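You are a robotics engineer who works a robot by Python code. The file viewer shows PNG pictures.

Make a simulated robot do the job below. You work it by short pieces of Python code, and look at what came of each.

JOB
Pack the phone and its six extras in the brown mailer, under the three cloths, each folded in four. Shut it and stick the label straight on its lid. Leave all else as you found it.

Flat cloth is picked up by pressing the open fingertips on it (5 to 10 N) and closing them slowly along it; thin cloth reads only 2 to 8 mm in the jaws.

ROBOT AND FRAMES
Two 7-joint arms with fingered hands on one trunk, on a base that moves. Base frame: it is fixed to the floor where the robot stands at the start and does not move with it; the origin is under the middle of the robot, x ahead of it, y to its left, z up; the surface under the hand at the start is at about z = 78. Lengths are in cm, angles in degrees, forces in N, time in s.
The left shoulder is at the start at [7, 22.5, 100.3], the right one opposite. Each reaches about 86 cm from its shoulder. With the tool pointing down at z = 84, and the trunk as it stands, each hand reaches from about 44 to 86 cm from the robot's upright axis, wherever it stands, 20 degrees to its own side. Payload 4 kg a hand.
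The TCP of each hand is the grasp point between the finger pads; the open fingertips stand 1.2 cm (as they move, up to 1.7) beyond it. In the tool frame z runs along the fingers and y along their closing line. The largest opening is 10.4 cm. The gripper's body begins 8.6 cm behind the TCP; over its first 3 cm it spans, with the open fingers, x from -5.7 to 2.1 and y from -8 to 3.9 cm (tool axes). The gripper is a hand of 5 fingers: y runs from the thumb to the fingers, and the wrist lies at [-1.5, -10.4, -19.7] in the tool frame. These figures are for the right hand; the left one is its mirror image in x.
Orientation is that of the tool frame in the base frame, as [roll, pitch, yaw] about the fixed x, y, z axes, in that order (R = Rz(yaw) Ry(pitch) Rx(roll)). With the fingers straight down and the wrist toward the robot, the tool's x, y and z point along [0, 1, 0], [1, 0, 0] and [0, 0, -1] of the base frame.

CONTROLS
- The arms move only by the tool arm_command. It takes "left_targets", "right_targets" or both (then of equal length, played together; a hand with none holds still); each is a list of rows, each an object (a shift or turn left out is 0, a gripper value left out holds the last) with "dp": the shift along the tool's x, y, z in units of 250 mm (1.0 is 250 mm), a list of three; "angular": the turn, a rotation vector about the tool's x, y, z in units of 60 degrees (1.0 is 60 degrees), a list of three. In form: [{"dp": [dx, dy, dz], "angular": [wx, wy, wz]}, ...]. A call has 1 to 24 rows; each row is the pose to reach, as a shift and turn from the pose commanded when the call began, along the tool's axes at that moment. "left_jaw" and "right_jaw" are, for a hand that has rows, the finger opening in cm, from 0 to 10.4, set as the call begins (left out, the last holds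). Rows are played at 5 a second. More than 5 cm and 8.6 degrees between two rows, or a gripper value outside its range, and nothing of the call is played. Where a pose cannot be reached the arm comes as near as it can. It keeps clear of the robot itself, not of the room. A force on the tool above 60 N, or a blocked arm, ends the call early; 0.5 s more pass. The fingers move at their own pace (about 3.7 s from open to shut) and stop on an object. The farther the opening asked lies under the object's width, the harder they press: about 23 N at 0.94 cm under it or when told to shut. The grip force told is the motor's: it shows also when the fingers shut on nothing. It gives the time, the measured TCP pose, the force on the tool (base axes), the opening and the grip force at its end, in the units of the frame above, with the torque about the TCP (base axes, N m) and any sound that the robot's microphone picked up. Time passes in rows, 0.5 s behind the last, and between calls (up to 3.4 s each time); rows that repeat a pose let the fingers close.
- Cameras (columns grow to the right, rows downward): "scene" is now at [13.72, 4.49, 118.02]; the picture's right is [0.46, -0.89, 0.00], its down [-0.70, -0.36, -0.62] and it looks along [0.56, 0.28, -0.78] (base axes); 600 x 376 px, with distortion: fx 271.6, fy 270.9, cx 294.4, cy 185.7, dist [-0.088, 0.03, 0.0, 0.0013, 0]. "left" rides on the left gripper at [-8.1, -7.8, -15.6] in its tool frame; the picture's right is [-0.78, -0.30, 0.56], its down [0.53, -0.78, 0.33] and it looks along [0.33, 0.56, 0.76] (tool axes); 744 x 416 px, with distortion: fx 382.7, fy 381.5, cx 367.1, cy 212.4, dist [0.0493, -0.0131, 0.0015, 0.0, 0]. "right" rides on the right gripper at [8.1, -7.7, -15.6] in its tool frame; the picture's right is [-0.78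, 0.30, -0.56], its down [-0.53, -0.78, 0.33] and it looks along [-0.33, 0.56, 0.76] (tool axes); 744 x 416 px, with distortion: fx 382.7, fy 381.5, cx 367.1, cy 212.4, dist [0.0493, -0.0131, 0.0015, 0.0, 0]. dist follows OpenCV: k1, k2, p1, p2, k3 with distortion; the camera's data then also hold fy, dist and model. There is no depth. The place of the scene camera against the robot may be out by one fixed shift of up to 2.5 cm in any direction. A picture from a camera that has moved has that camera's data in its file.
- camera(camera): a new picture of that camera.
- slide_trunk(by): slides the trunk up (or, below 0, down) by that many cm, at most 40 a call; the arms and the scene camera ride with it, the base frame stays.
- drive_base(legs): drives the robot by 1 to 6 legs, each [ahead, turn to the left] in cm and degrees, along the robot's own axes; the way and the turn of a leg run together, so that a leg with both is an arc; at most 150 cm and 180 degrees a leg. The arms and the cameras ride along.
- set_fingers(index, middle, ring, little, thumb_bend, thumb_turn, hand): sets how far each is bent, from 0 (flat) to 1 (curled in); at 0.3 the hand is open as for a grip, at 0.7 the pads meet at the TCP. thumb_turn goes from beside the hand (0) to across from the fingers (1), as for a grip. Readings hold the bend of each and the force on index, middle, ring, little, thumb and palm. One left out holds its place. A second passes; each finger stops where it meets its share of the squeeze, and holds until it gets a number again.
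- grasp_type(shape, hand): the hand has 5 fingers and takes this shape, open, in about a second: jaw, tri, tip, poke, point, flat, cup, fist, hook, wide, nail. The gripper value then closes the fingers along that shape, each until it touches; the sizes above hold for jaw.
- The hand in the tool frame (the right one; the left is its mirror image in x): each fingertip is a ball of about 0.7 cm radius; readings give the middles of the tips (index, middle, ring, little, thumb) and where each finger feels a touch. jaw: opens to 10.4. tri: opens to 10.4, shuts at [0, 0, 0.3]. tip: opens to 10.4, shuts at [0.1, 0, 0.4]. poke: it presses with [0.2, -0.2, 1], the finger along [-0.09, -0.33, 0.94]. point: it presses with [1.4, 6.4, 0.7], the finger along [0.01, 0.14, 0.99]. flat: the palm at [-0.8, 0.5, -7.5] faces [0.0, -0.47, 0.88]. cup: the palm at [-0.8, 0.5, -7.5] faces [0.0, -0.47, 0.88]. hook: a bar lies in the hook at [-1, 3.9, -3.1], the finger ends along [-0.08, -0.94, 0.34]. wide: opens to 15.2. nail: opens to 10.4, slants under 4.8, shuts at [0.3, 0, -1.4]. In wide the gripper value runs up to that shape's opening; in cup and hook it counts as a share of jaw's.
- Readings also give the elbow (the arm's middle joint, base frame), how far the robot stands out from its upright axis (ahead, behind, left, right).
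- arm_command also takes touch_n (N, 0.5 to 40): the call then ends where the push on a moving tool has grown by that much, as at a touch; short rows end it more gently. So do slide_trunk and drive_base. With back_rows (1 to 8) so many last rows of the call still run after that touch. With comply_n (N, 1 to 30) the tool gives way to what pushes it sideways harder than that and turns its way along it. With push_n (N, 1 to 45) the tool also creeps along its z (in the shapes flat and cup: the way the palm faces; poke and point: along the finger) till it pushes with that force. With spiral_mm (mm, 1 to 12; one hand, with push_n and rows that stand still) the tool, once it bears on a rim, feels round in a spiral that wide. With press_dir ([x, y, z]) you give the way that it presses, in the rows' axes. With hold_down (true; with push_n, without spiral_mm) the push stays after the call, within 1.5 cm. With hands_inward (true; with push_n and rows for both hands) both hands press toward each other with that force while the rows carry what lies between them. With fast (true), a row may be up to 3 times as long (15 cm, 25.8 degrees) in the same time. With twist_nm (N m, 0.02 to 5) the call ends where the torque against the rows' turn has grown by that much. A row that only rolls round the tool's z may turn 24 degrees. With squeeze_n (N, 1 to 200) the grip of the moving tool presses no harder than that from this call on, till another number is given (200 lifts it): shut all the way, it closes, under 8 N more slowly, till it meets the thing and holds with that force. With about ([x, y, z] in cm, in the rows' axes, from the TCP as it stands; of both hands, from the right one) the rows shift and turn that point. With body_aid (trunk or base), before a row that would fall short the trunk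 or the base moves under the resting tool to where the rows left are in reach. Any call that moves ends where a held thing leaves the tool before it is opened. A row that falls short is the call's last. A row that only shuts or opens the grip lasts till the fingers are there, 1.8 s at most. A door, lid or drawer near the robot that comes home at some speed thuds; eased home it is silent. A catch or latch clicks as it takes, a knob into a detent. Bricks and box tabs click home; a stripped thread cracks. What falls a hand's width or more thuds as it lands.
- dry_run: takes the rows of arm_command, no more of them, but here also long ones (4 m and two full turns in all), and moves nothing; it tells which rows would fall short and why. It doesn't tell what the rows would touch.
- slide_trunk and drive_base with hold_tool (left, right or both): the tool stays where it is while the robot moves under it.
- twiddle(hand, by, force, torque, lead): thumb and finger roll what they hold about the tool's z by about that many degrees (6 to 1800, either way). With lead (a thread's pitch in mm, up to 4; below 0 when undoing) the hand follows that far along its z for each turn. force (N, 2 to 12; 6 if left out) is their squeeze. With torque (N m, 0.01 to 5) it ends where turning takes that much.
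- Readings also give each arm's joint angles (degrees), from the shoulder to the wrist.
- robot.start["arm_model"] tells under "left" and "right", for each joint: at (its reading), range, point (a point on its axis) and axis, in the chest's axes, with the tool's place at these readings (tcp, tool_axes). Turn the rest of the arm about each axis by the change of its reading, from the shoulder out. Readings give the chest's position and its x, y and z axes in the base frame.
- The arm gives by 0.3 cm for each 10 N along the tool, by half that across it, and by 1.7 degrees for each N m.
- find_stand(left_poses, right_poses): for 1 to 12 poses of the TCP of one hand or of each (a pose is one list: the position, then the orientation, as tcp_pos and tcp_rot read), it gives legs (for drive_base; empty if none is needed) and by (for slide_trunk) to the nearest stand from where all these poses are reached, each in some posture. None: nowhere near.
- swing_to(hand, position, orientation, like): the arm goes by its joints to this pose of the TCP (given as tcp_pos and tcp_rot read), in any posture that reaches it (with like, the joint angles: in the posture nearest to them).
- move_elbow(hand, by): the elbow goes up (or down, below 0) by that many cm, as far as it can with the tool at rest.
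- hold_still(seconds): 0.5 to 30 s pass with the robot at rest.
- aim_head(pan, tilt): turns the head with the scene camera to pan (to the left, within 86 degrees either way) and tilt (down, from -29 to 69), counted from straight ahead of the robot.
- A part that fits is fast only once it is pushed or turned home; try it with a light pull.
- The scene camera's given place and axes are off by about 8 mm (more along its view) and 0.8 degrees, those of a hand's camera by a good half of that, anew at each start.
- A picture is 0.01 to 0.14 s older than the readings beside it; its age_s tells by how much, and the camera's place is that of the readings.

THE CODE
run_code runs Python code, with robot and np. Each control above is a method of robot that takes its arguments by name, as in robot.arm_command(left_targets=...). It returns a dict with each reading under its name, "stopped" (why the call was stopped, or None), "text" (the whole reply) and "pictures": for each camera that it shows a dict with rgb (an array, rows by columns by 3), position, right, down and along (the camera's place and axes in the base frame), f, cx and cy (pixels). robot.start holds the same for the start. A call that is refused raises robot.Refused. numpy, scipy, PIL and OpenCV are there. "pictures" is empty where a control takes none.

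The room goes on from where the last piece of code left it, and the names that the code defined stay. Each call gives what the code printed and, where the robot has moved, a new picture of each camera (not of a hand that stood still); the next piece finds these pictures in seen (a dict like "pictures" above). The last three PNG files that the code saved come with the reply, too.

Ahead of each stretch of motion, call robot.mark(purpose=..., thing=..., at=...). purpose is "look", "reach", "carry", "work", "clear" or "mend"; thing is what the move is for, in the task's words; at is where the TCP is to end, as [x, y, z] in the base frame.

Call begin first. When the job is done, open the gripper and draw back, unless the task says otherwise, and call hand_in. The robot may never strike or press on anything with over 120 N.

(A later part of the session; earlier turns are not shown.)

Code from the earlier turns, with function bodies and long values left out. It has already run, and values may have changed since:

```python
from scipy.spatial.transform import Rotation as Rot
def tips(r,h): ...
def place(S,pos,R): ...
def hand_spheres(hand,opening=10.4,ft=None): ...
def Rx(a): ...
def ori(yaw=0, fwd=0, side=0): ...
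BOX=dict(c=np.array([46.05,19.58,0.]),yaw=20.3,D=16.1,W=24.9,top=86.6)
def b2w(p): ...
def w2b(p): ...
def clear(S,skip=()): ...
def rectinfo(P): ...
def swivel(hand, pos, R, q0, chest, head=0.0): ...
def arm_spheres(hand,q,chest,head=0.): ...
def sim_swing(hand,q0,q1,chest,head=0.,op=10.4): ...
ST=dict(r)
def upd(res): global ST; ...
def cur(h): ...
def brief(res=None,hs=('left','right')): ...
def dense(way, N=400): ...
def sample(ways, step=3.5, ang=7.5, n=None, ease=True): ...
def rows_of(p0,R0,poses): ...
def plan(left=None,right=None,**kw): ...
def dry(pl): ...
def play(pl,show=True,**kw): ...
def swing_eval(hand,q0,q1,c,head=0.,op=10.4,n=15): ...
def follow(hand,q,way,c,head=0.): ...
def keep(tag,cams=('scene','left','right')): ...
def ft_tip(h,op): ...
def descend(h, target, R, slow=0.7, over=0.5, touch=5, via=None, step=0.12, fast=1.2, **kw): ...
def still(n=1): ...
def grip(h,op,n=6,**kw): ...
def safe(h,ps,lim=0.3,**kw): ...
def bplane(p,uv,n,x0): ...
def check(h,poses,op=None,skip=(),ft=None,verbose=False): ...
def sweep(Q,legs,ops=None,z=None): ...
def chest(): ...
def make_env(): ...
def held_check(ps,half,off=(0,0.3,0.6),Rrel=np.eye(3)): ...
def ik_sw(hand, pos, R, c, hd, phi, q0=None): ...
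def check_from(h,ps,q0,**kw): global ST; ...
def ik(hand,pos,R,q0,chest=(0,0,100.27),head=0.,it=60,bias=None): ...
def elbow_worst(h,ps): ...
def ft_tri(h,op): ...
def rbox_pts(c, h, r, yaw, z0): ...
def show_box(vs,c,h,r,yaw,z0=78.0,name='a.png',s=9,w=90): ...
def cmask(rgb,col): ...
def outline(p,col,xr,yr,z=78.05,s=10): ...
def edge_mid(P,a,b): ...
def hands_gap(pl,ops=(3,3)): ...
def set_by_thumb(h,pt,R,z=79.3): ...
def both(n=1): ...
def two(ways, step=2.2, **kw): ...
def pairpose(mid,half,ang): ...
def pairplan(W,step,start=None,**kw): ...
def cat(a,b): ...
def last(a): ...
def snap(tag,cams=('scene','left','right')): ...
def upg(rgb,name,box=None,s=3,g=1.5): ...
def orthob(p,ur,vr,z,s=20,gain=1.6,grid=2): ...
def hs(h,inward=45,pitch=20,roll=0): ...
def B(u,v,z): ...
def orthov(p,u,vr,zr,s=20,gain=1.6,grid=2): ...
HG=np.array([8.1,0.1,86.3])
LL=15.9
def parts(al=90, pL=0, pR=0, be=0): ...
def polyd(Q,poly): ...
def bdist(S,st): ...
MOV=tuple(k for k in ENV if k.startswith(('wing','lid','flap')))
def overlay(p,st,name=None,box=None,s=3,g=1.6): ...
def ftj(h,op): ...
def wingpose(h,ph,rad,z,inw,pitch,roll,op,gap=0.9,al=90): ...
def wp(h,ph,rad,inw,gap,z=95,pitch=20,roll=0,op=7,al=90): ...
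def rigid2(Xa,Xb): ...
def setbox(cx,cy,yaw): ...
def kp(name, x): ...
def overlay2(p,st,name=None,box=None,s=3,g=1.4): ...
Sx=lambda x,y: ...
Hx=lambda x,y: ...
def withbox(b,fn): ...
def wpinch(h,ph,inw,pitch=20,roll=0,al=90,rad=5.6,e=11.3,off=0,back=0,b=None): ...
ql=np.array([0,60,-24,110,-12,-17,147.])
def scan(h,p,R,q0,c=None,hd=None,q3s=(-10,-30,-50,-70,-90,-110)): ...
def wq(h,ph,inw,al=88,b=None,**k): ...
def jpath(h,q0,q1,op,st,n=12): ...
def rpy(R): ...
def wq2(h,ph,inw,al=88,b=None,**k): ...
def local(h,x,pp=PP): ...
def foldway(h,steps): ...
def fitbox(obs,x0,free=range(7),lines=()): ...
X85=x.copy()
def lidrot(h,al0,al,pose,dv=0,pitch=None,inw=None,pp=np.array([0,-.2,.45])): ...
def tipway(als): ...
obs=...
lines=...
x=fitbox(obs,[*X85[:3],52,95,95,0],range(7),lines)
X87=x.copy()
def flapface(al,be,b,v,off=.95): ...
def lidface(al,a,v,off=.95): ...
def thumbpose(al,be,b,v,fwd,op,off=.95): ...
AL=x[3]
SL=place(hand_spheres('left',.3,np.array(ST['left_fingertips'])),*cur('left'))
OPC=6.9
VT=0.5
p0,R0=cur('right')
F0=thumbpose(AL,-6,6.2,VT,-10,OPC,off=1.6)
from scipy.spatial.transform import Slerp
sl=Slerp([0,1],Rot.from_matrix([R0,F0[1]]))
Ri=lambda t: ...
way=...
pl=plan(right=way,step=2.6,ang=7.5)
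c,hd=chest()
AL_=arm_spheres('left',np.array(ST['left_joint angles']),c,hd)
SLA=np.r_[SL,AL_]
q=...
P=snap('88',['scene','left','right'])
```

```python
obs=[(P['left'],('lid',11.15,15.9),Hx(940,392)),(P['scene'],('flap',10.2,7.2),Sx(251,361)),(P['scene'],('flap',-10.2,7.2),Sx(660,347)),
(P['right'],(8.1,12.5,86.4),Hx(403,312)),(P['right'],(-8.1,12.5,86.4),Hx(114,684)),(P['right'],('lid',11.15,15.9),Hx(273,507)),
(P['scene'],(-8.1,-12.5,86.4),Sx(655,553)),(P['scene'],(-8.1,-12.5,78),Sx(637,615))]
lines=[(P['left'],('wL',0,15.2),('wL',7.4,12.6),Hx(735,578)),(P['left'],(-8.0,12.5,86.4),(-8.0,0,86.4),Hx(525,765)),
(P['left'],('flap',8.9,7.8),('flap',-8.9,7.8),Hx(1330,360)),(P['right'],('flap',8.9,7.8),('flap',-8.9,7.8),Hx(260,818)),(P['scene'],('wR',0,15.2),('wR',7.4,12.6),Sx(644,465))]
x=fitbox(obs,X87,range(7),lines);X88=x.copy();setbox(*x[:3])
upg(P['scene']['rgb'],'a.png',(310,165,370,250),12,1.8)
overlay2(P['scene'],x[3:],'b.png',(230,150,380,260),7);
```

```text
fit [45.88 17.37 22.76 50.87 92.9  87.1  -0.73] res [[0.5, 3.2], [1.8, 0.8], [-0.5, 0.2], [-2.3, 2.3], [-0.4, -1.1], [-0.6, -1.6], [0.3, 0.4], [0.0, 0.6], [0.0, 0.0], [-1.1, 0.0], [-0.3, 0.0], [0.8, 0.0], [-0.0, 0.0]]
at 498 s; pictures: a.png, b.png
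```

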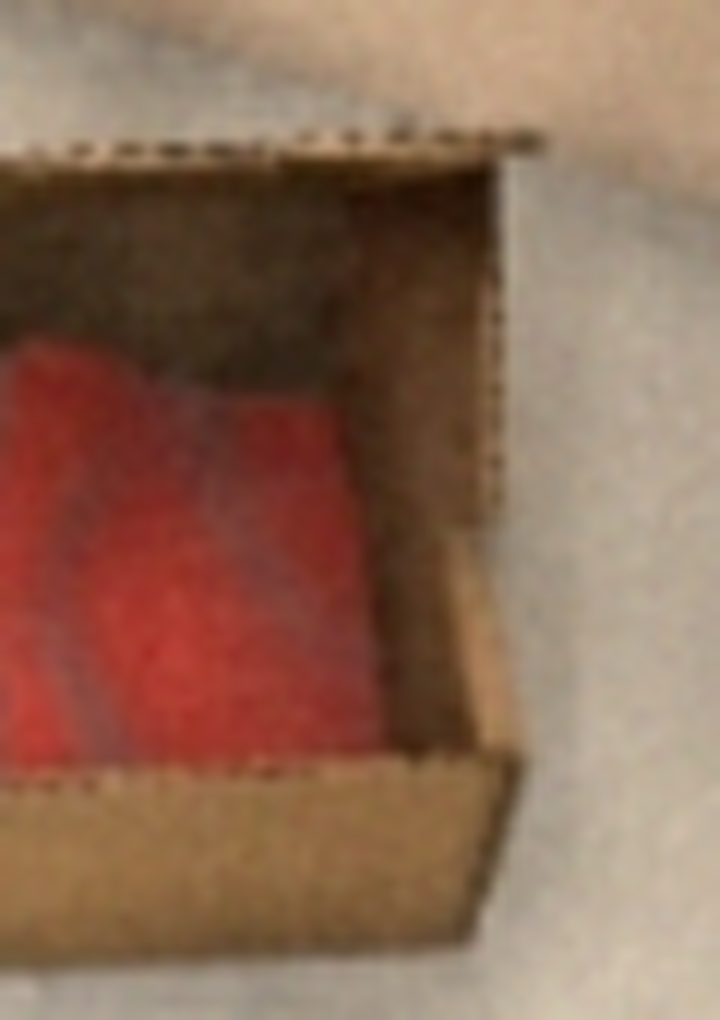

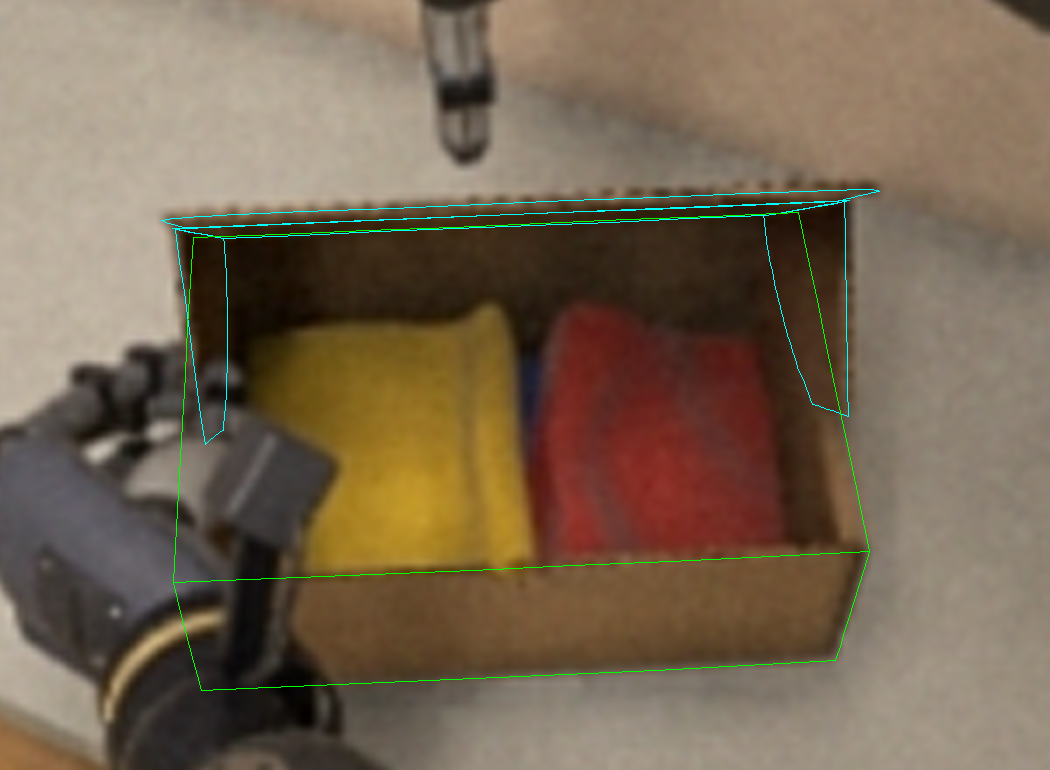

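```python
AL=51;VT=1.0
way=[thumbpose(AL,be,b,VT,f,OPC) for be,b,f in ((3,6.2,-9),(15,6.15,-8),(30,6.05,-5),(45,5.9,-2),(62,5.8,2))]
pl=plan(right=way,step=.75,ang=4);print(len(pl['right']))
robot.mark(purpose='work',thing="fold the lid's front flap down",at=way[-1][0].round(1).tolist())
play(pl);brief()
P=snap('89',['scene','left','right'])
overlay2(P['scene'],(AL,93,88,60),'a.png',(230,130,380,260),6)
overlay2(P['left'],(AL,93,88,60),'b.png',None,2,1.4)
overlay2(P['right'],(AL,93,88,60),'c.png',None,2,1.3);
```

```text
11
t 500.6 stopped: None | base [-7.49, 1.1, 7.0] chest [-7.36, 0.73, 126.3]
  right [42.33, 16.85, 99.21] [178.5, 0.0, 113.0] F [2.1, -0.6, 5.1] open 6.77 grip 0.0 jaw ff [0.0, 0.0, 0.0, 0.1, 4.7, 0.0] q [65.7, 7.3, -77.5, 98.4, 31.2, -87.1, 67.1] el [32.5, -19.4, 113.1]
  >> ['left_touch: [[-0.6, -0.23, 0.48], [0.95, -0.34, 0.43], [2.34, -0.45, 0.31], -, [0.26, -0.65, 0.15]]', 'right_touch: [-, -, -, -, [0.28, -4.61, 1.08]]', "right joints allow a turn about the tool's z of: [90.0, -150.0]"]
t 500.6 stopped: None | base [-7.49, 1.1, 7.0] chest [-7.36, 0.73, 126.3]
  left [38.46, 26.6, 91.8] [-179.8, 65.2, -174.6] F [-0.3, -0.5, 0.3] open 0.1 grip 9.5 jaw ff [5.4, 1.6, 0.4, 0.1, 6.2, 0.0] q [-1.5, 18.5, -40.5, 115.1, -56.1, -87.2, 151.5] el [-3.6, 33.1, 94.6]
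  right [42.33, 16.85, 99.21] [178.5, 0.0, 113.0] F [2.1, -0.6, 5.1] open 6.77 grip 0.0 jaw ff [0.0, 0.0, 0.0, 0.1, 4.7, 0.0] q [65.7, 7.3, -77.5, 98.4, 31.2, -87.1, 67.1] el [32.5, -19.4, 113.1]
  >> ['left_touch: [[-0.6, -0.23, 0.48], [0.95, -0.34, 0.43], [2.34, -0.45, 0.31], -, [0.26, -0.65, 0.15]]', 'right_touch: [-, -, -, -, [0.28, -4.61, 1.08]]', "right joints allow a turn about the tool's z of: [90.0, -150.0]"]
at 501 s; pictures: scene, right, a.png, b.png, c.png
```

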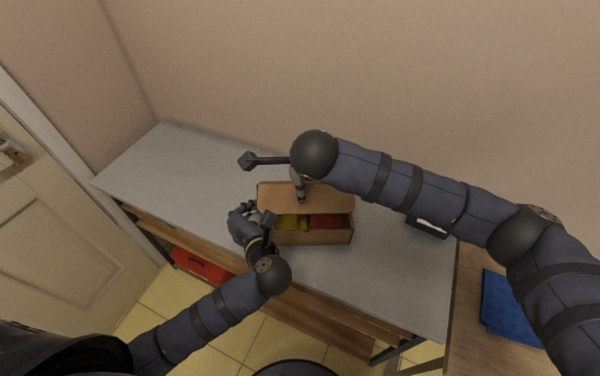

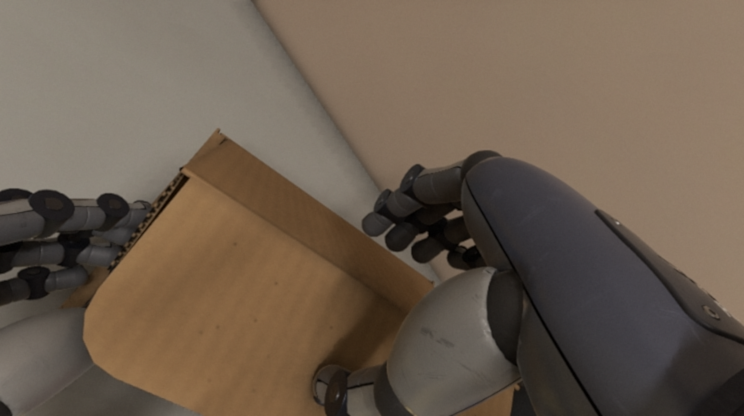

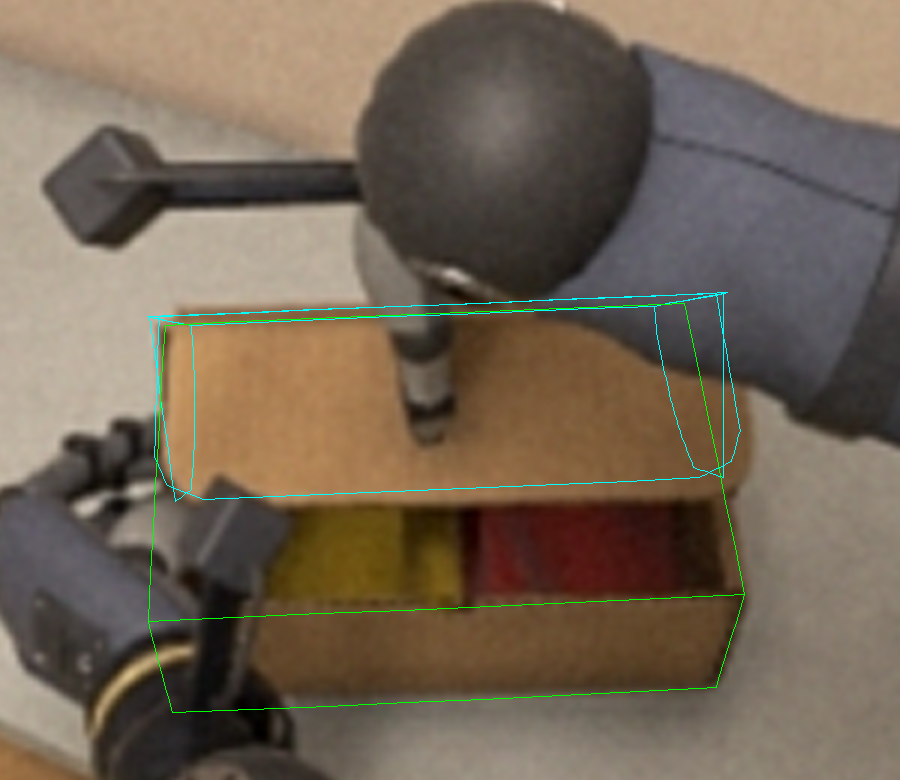

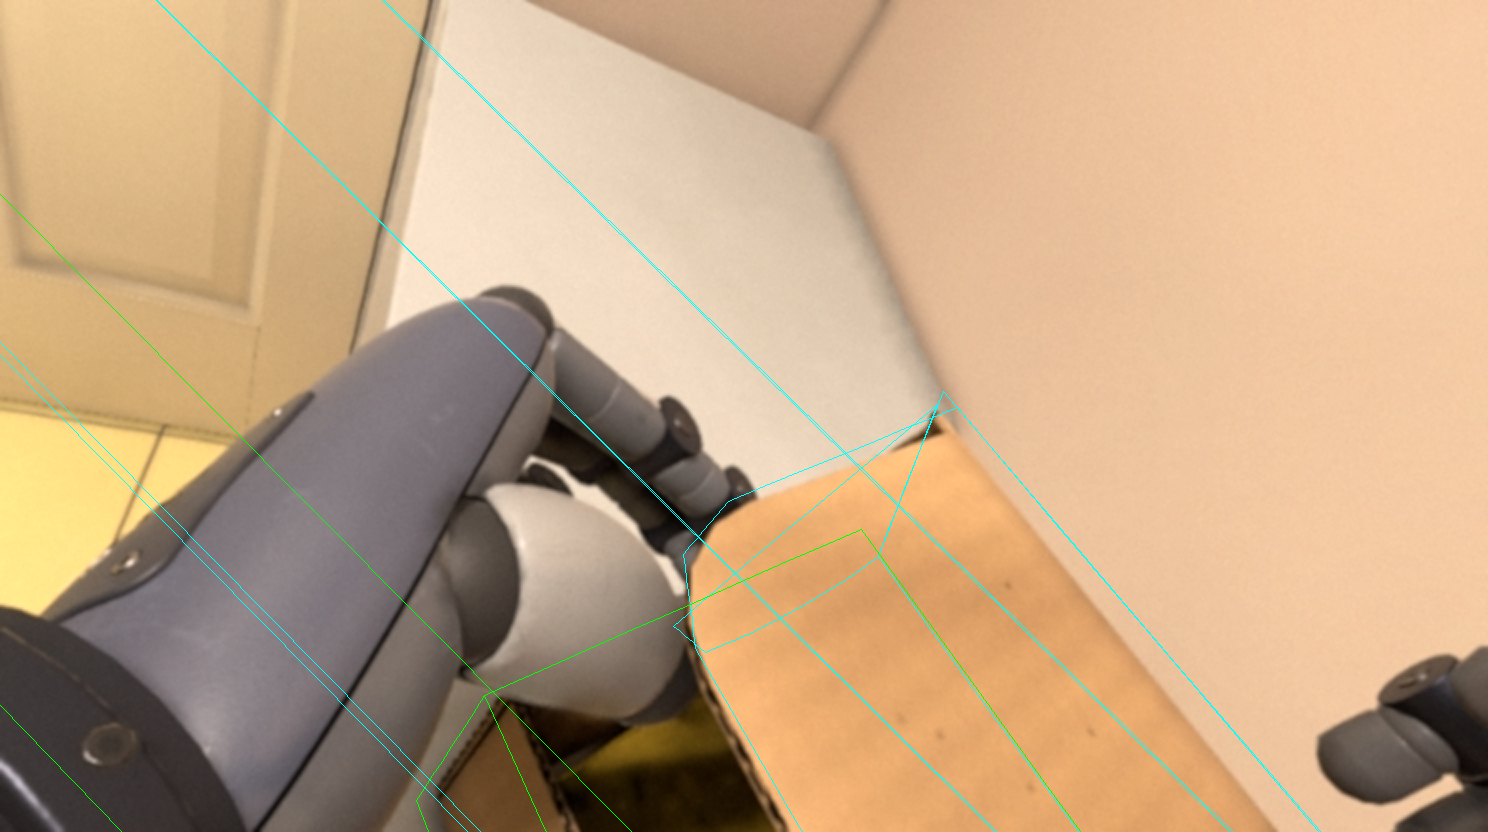

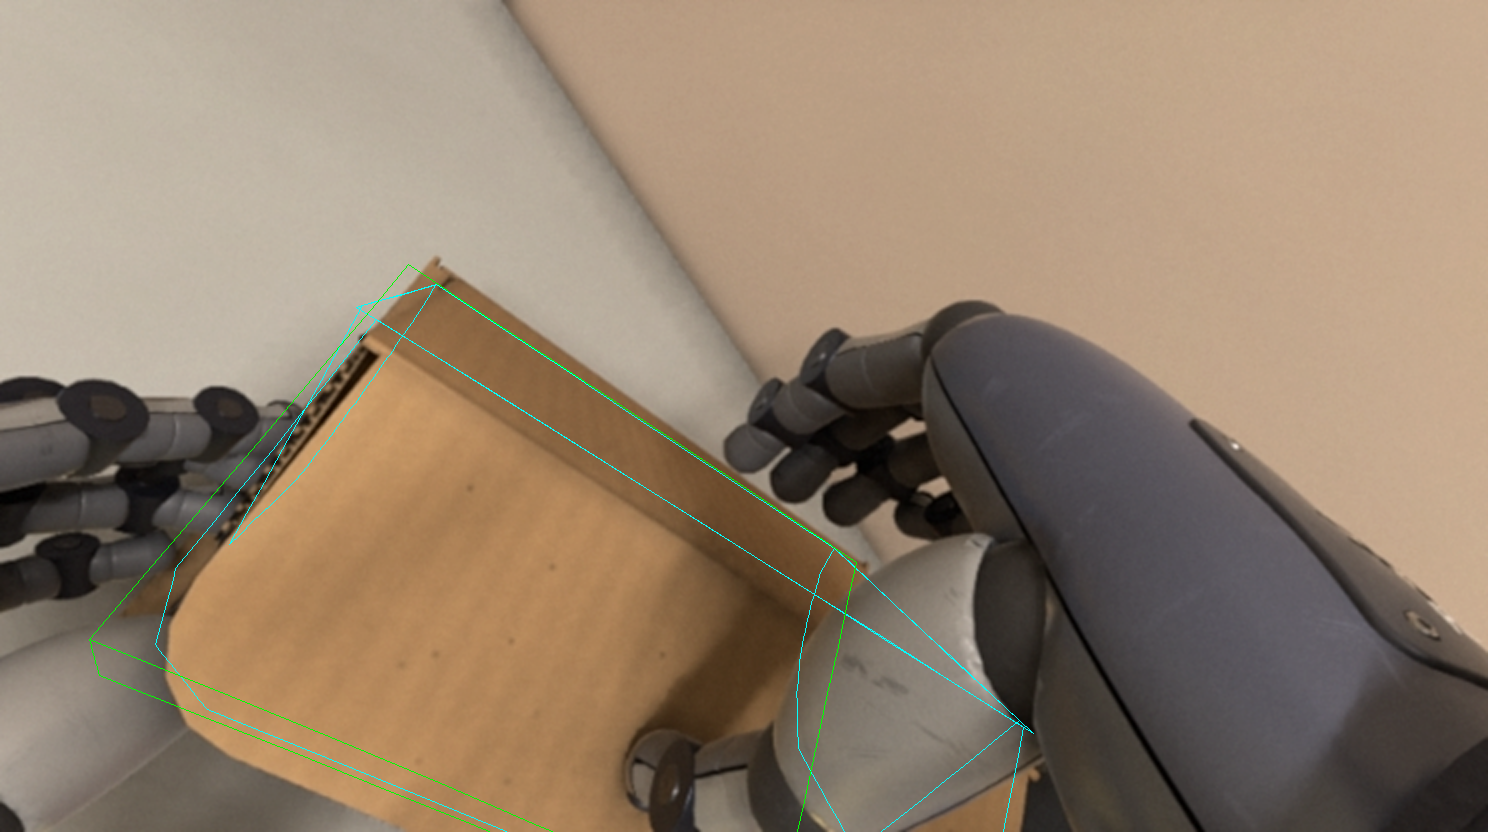

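```python
S6=lambda x,y:np.array([230+x/6,130+y/6])-.417
obs=[(P['right'],(8.1,12.5,86.4),Hx(437,258)),(P['right'],(-8.1,12.5,86.4),Hx(118,612)),(P['right'],('lid',11.15,15.9),Hx(362,338)),(P['left'],('lid',11.15,15.9),Hx(936,416)),
(P['scene'],(-8.1,-12.5,86.4),S6(745,585)),(P['scene'],(-8.1,-12.5,78),S6(722,680)),(P['left'],(-8.1,12.5,86.4),Hx(500,694))]
lines=[(P['left'],(-8.0,12.5,86.4),(-8.0,0,86.4),Hx(535,765)),
(P['left'],('flap',8.9,7.8),('flap',-8.9,7.8),Hx(750,780)),(P['right'],('flap',8.9,7.8),('flap',-8.9,7.8),Hx(340,822)),
(P['scene'],('flap',8.9,7.8),('flap',-8.9,7.8),S6(320,507)),(P['scene'],('flap',8.9,7.8),('flap',-8.9,7.8),S6(680,502)),
(P['scene'],(-8.1,12.5,78),(-8.1,-12.5,78),S6(330,697)),(P['right'],('lid',11.15,15.9),('lid',-11.15,15.9),Hx(700,555))]
x=fitbox(obs,[*X88[:3],48,93,88,55],[0,1,2,3,6],lines);X89=x.copy();setbox(*x[:3])
T=w2b(tips(ST,'right'));c_,e1,e2,_=parts(*x[3:])['flap'];print('thumb b,off',(T[4]-c_)@e2,(T[4]-c_)@np.cross(e1,e2),T[4])
c_,e1,e2,_=parts(*x[3:])['lid'];print('fingers a,off',LL-(T[:4]-c_)@e2,(T[:4]-c_)@np.cross(e1,e2))
overlay2(P['scene'],x[3:],'a.png',(230,130,380,260),6)
overlay2(P['right'],x[3:],'c.png',None,2,1.3);
```

```text
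fit [46.07 16.92 20.57 47.9  93.   88.   51.12] res [[-2.2, 5.6], [-4.0, 6.7], [0.2, -1.0], [-2.0, 3.9], [0.9, 3.0], [-0.2, 2.7], [2.5, -0.1], [1.9, 0.0], [-0.2, 0.0], [12.0, 0.0], [0.6, 0.0], [0.6, 0.0], [-0.7, 0.0], [-1.2, 0.0]]
thumb b,off 4.974830339717507 0.9863790973054725 [-7.58  1.02 98.8 ]
fingers a,off [1.49 1.57 1.42 0.48] [2.86 2.85 3.23 4.26]
at 501 s; pictures: a.png, c.png
```

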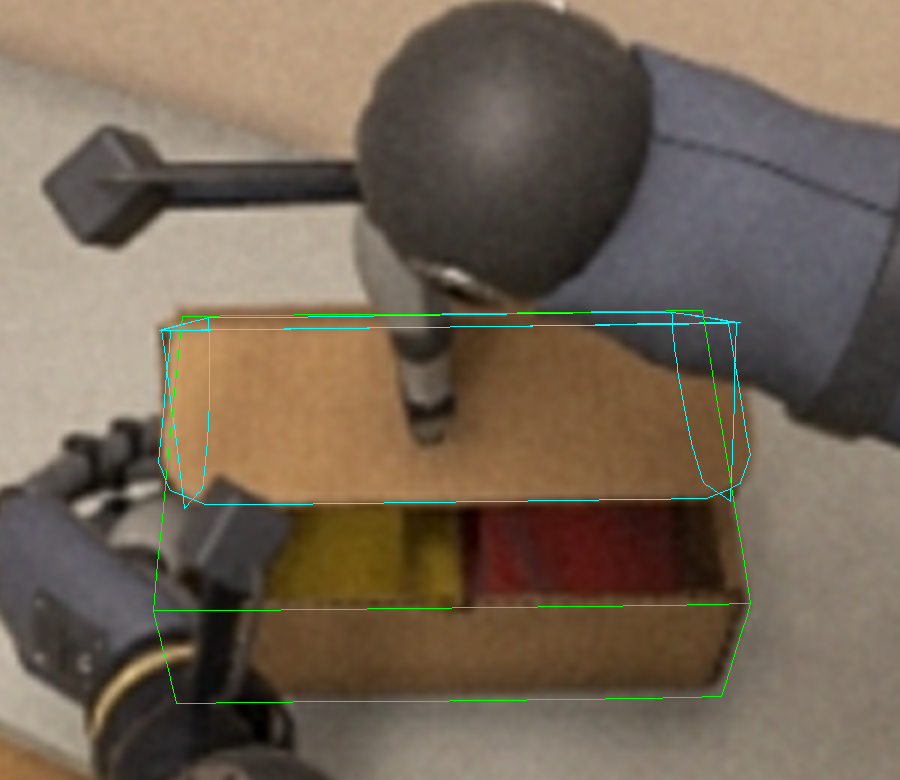

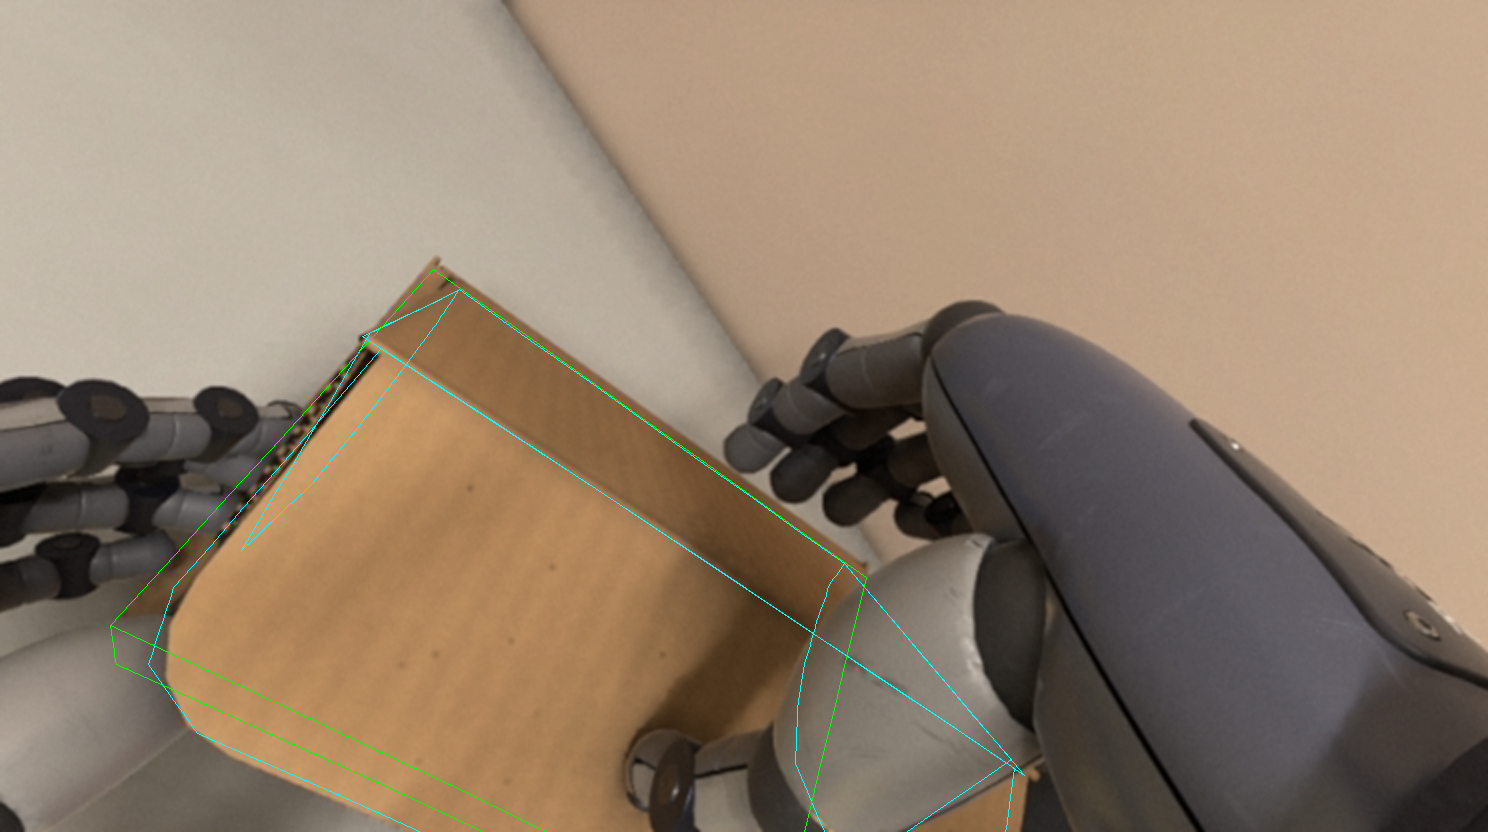

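```python
setbox(46.1,17.1,21.6);AL=48
ftL=np.array(ST['left_fingertips']);pL0,RL0=cur('left');ppL=np.array([-.2,-.35,.3]);piv=pL0+RL0@ppL
print(w2b(piv))
c,hd=chest()
for inw,pitch in ((17,25),(30,25),(17,8),(30,8),(40,8),(30,0)):
    R=hs('left',inw,pitch,0);p=piv-R@ppL;S=place(hand_spheres('left',.3,ftL),p,R);q,e,el=ik('left',p,R,ST['left_joint angles'],c,hd)
    print(inw,pitch,[bdist(S,(AL,93,88,be))['flap'][0] for be in (60,70,80,90,100)],clear(S,MOV),q.round(),e)
```

```text
[-3.36 11.21 91.86]
17 25 [0.13, -0.79, -0.83, -0.67, -0.5] (1.41, 'sideL', 47) [ -2.  19. -41. 115. -56. -87. 151.] 0.0
30 25 [0.94, 0.3, -0.56, -0.61, -0.55] (1.58, 'sideL', 47) [ -4.  29. -40. 120. -48. -75. 151.] 0.02
17 8 [2.11, 1.02, 0.19, -0.62, -0.83] (0.56, 'sideL', 47) [-13.   8. -29. 107. -81. -65. 170.] 0.01
30 8 [2.61, 1.6, 0.54, 0.05, -0.2] (0.6, 'sideL', 47) [-17.  15. -25. 111. -76. -51. 170.] 0.0
40 8 [3.04, 2.02, 1.15, 0.64, 0.18] (0.7, 'sideL', 47) [-19.  19. -21. 113. -72. -38. 170.] 0.01
30 0 [3.41, 2.22, 1.13, 0.48, -0.03] (0.29, 'sideL', 47) [-24.   6. -16. 110. -81. -39. 170.] 5.72
at 501 s; pictures: none, as the robot has not moved
```

```python
def crease(al): return HG+LL*np.array([-np.cos(np.radians(al)),0,np.sin(np.radians(al))])
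def rot_about(q,c,d):
    # rotate box-frame point q about the v-parallel axis through c, in the closing sense by d degrees
    d=np.radians(d);r=q-c;return c+np.array([r[0]*np.cos(d)-r[2]*np.sin(d),r[1],r[0]*np.sin(d)+r[2]*np.cos(d)])
ftR=np.array(ST['right_fingertips']);T=w2b(tips(ST,'right'));th0=T[4]
def lidoff(T,al):
    c_,e1,e2,_=parts(al)['lid'];return LL-(T-c_)@e2,(T-c_)@np.cross(e1,e2)
def tp(th,f,ft=None):
    ft=ftR if ft is None else ft;R=ori(BOX['yaw'],f);return b2w(th)-R@ft[4],R
for db in (15,32):
  for f in (0,5,10,15):
    th=rot_about(th0,crease(AL),db);p,R=tp(th,f);a,o=lidoff(w2b(p+ftR@R.T)[:3],AL);print(db,f,a.round(1),o.round(2))
```

```text
15 0 [2.6 2.6 2.5] [1.76 1.7  2.03]
15 5 [2.1 2.1 1.9] [2.22 2.16 2.47]
15 10 [1.5 1.5 1.3] [2.63 2.57 2.87]
15 15 [0.9 0.9 0.6] [2.99 2.94 3.21]
32 0 [4.  4.  3.8] [1.09 1.02 1.35]
32 5 [3.4 3.5 3.3] [1.55 1.49 1.8 ]
32 10 [2.9 2.9 2.7] [1.96 1.9  2.19]
32 15 [2.2 2.3 2. ] [2.32 2.27 2.54]
at 501 s; pictures: none, as the robot has not moved
```

```python
n=9;psR=[];psL=[]
for i in range(1,n+1):
    t=i/n;db=32*t**1.2;psR.append(tp(rot_about(th0,crease(AL),db),1.5-3.5*t))
    s=min(1,t*1.25);R=hs('left',17+13*s,25-14*s,0);psL.append((piv-R@ppL,R))
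    print(round(51+db),bdist(place(hand_spheres('left',.3,ftL),*psL[-1]),(AL,93,88,52+db))['flap'],end='; ')
pl={'left':psL,'right':psR};hands_gap(pl,(.3,6.8))
d=dry(pl);assert 'every row is in reach' in d['text']
play(pl)
P=snap('90',['scene','left','right'])
overlay2(P['scene'],(AL,93,88,83),'a.png',(230,130,380,260),6)
overlay2(P['left'],(AL,93,88,83),'b.png',None,2,1.4)
overlay2(P['right'],(AL,93,88,83),'c.png',None,2,1.3);
```

```text
53 (0.9, 49); 56 (1.03, 49); 60 (1.02, 50); 63 (0.94, 50); 67 (0.91, 50); 71 (0.94, 50); 75 (0.71, 51); 79 (0.34, 51); 83 (0.03, 51); hands gap (6.74, 0, 56, 56)
dry: every row is in reach
left fingertips at the last pose, as now bent (base frame): [[38.9, 26.9, 92.3], [38.6, 26.9, 90.8], [37.9, 26.7, 89.1], [36.5, 27.2, 87.9], [38.6, 25.5, 91.7]]
right fingertips at the last pose, as now bent (base frame): [[46.3, 19.0, 95.4], [46.9, 17.4, 95.4], [47.6, 15.9, 95.7], [48.3, 14.6, 97.1], [38.9, 15.3, 95.8]]
t 503.7 stopped: None | base [-7.48, 1.1, 7.0] chest [-7.37, 0.74, 126.24]
  left [38.55, 26.66, 91.79] [-180.0, 78.7, 172.0] F [1.9, -0.9, 0.1] open 0.17 grip 9.0 jaw ff [6.3, 3.9, 1.1, 0.0, 11.1, 0.1] q [-5.3, 29.6, -42.8, 113.5, -63.6, -70.3, 171.4] el [-6.2, 38.7, 96.9]
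  right [42.71, 17.02, 96.13] [-178.1, -0.2, 111.7] F [0.0, -0.1, 4.9] open 6.72 grip 1.6 jaw ff [0.9, 0.5, 0.3, 0.0, 3.3, 0.1] q [63.5, 6.1, -78.0, 93.5, 31.8, -85.2, 66.2] el [32.0, -18.8, 111.9]
  >> ['left_touch: [[-0.56, -0.03, 0.59], [0.69, 0.0, 0.9], [2.65, -0.56, 0.17], -, [-0.1, -1.38, -1.29]]', 'right_touch: [[0.55, 3.6, 0.78], [-1.06, 3.65, 0.83], [-2.67, 3.33, 0.46], -, [-0.03, -3.95, 0.87]]', "left joints allow a turn about the tool's z of: [260.0, -120.0]", "right joints allow a turn about the tool's z of: [80.0, -140.0]"]
at 504 s; pictures: scene, right, left, a.png, b.png, c.png
```

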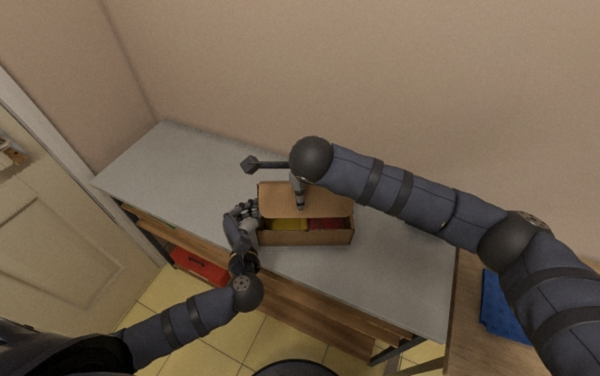

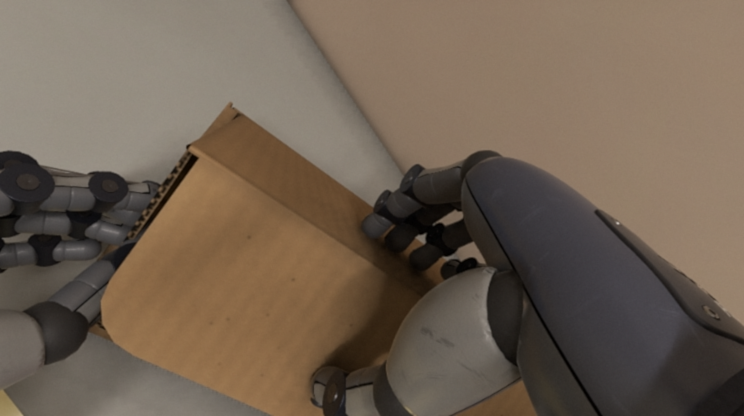

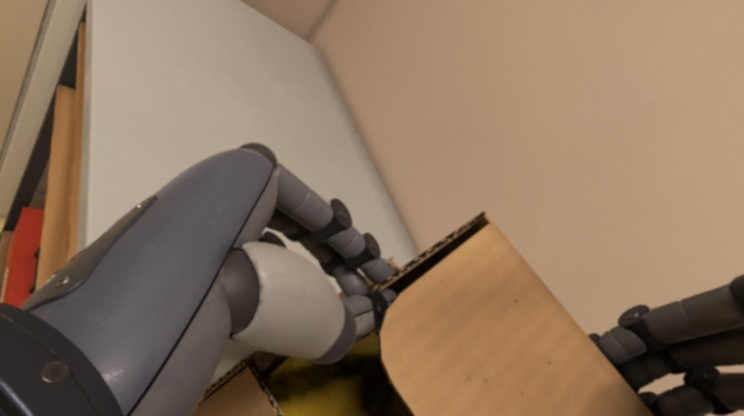

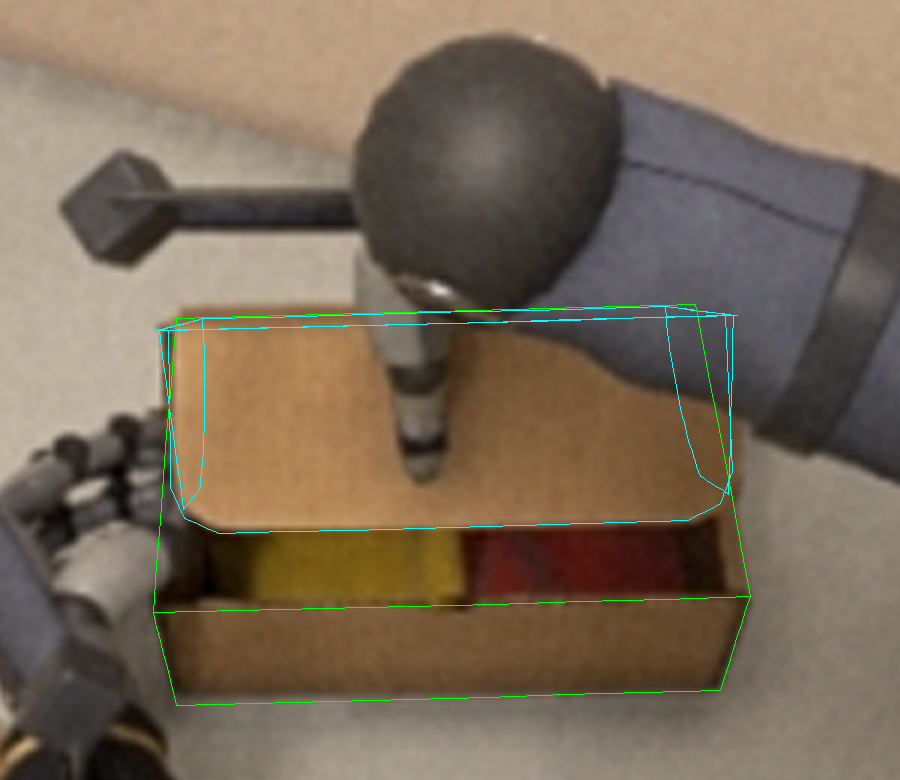

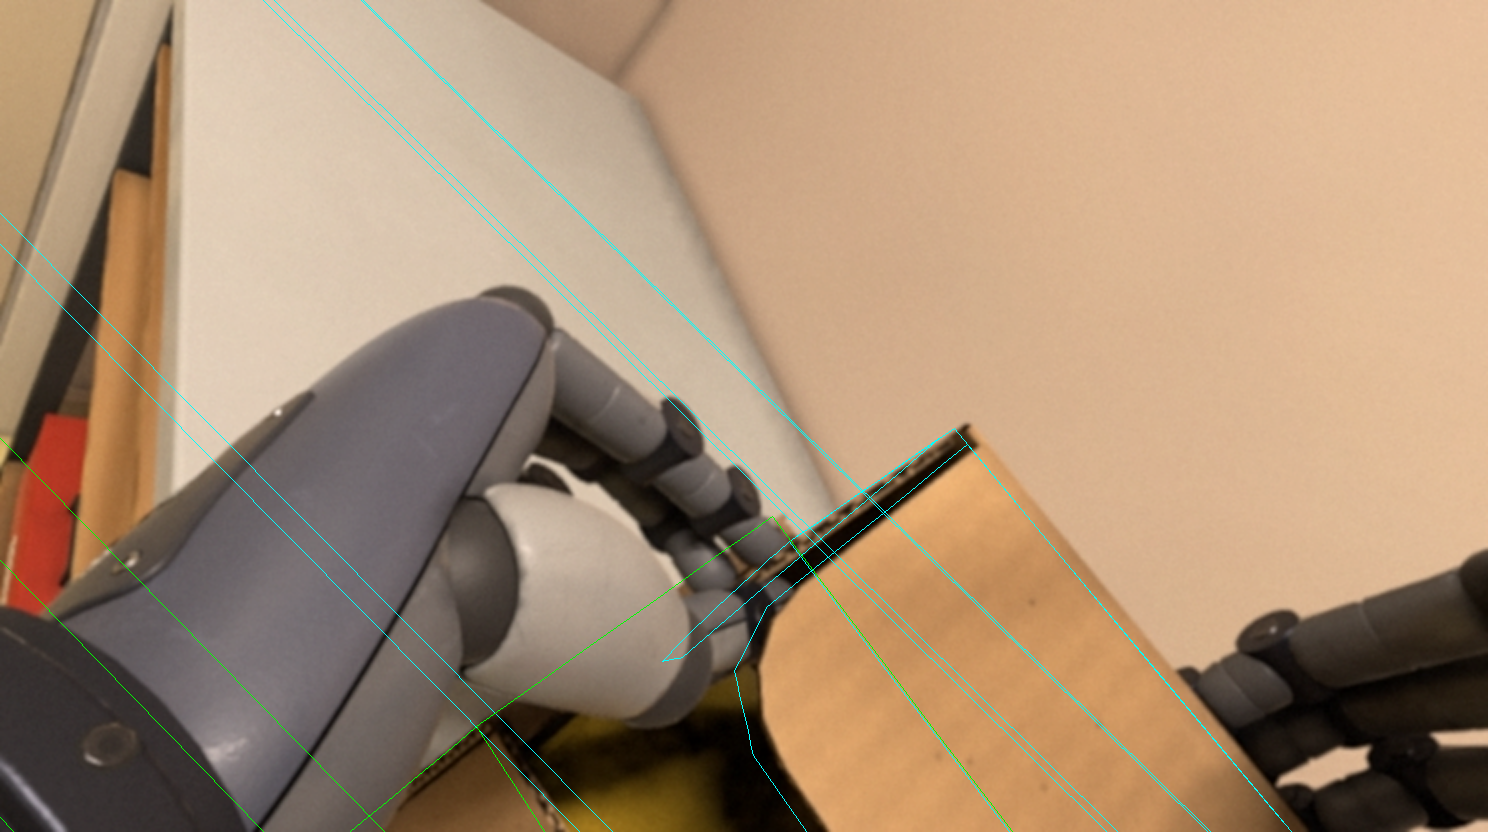

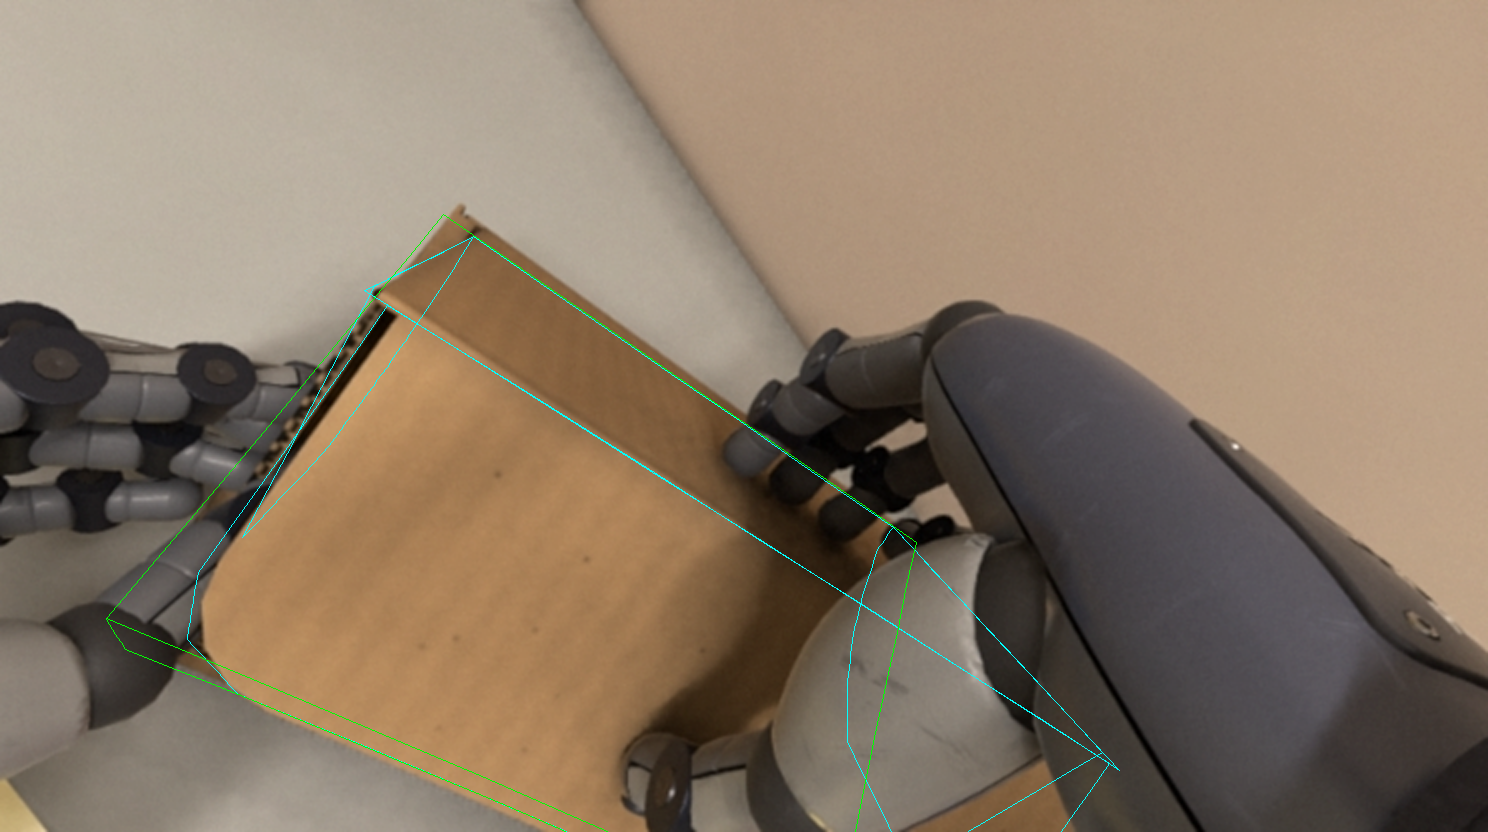

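```python
setbox(46.5,17.15,21.3)
p0,R0=cur('left');q0=w2b(p0);print(q0)
Rl=hs('left',50,25,0);sl=Slerp([0,1],Rot.from_matrix([R0,Rl]));Ri=lambda t:sl(t).as_matrix()
way=[(b2w(q0+[-1.6,.35,-.05]),R0),(b2w(q0+[-3.3,1.3,0]),Ri(.05)),(b2w(q0+[-5.3,4,.6]),Ri(.3)),(b2w(q0+[-6,8.5,2.5]),Rl)]
pl=plan(left=way,step=1.5,ang=5);pl['left']=[(p0,R0)]*3+pl['left']
for i,(p,R) in enumerate(pl['left']):
    S=place(hand_spheres('left',2.4),p,R);bd=bdist(S,(47.5,92,88,83));print(i,w2b(p).round(1),bd['wL'],bd['flap'],clear(S,MOV))
d=dry(pl);assert 'every row is in reach' in d['text']
```

```text
[-3.95 11.75 91.79]
0 [-4.  11.7 91.8] (0.12, 54) (-0.05, 51) (1.81, 'sideL', 47)
1 [-4.  11.7 91.8] (0.12, 54) (-0.05, 51) (1.81, 'sideL', 47)
2 [-4.  11.7 91.8] (0.12, 54) (-0.05, 51) (1.81, 'sideL', 47)
3 [-4.7 11.8 91.8] (0.35, 55) (0.16, 52) (1.87, 'sideL', 47)
4 [-6.  12.3 91.7] (0.42, 55) (0.65, 53) (2.25, 'sideL', 47)
5 [-7.2 13.  91.8] (1.3, 55) (1.2, 54) (2.91, 'front', 47)
6 [-8.2 14.  91.9] (2.48, 55) (1.81, 55) (3.72, 'front', 39)
7 [-9.  15.1 92.2] (3.75, 55) (2.72, 55) (4.81, 'front', 39)
8 [-9.5 16.4 92.6] (5.05, 55) (3.9, 55) (5.99, 'front', 55)
9 [-9.9 17.7 93. ] (6.38, 55) (5.2, 55) (7.02, 'front', 55)
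10 [-10.1  18.9  93.6] (7.68, 55) (6.47, 55) (8.17, 'front', 55)
11 [-10.   20.   94.1] (8.71, 55) (7.48, 55) (9.22, 'front', 55)
12 [-10.   20.2  94.3] (8.99, 55) (7.74, 55) (9.54, 'front', 55)
dry: every row is in reach
left fingertips at the last pose, as now bent (base frame): [[30.6, 32.4, 94.7], [29.8, 32.9, 93.3], [28.8, 33.1, 91.8], [27.4, 34.1, 90.9], [29.6, 31.2, 94.3]]
at 504 s; pictures: scene
```

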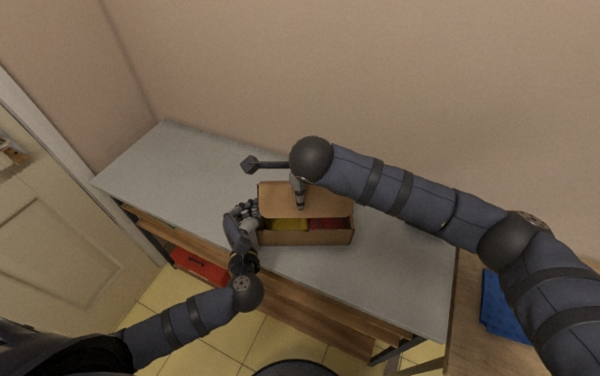

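```python
robot.mark(purpose='clear',thing="the lid's left wing",at=way[-1][0].round(1).tolist())
play(pl,left_jaw=2.6);brief(None,('right',))
P=snap('91',['scene','left','right'])
overlay2(P['scene'],(47,90,88,83),'a.png',(230,130,380,260),6)
upg(P['left']['rgb'],'b.png',None,2,1.4)
overlay2(P['right'],(47,90,88,83),'c.png',None,2,1.3);
```

```text
t 507.8 stopped: None | base [-7.49, 1.1, 7.0] chest [-7.47, 0.7, 126.36]
  left [29.77, 32.39, 94.45] [179.8, 65.5, 150.6] F [1.0, -1.8, -0.8] open 2.52 grip 0.1 jaw ff [0.0, 0.0, 0.1, 0.0, 0.0, 0.0] q [-36.5, 54.3, -13.9, 133.6, -44.6, -44.9, 162.5] el [-16.4, 49.01, 109.4]
  >> ['right_touch: [-, -, -, -, [-0.03, -3.91, 0.75]]', "left joints allow a turn about the tool's z of: [30.0, -120.0]"]
t 507.8 stopped: None | base [-7.49, 1.1, 7.0] chest [-7.47, 0.7, 126.36]
  right [42.6, 16.93, 96.03] [-178.0, -0.2, 111.6] F [-1.3, -0.4, 3.8] open 6.77 grip 0.0 jaw ff [0.0, 0.1, 0.0, 0.1, 3.5, 0.0] q [63.4, 6.1, -78.2, 93.4, 31.6, -85.1, 66.3] el [31.9, -18.8, 111.9]
  >> ['right_touch: [-, -, -, -, [-0.03, -3.91, 0.75]]', "left joints allow a turn about the tool's z of: [30.0, -120.0]"]
at 508 s; pictures: scene, left, a.png, b.png, c.png
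```

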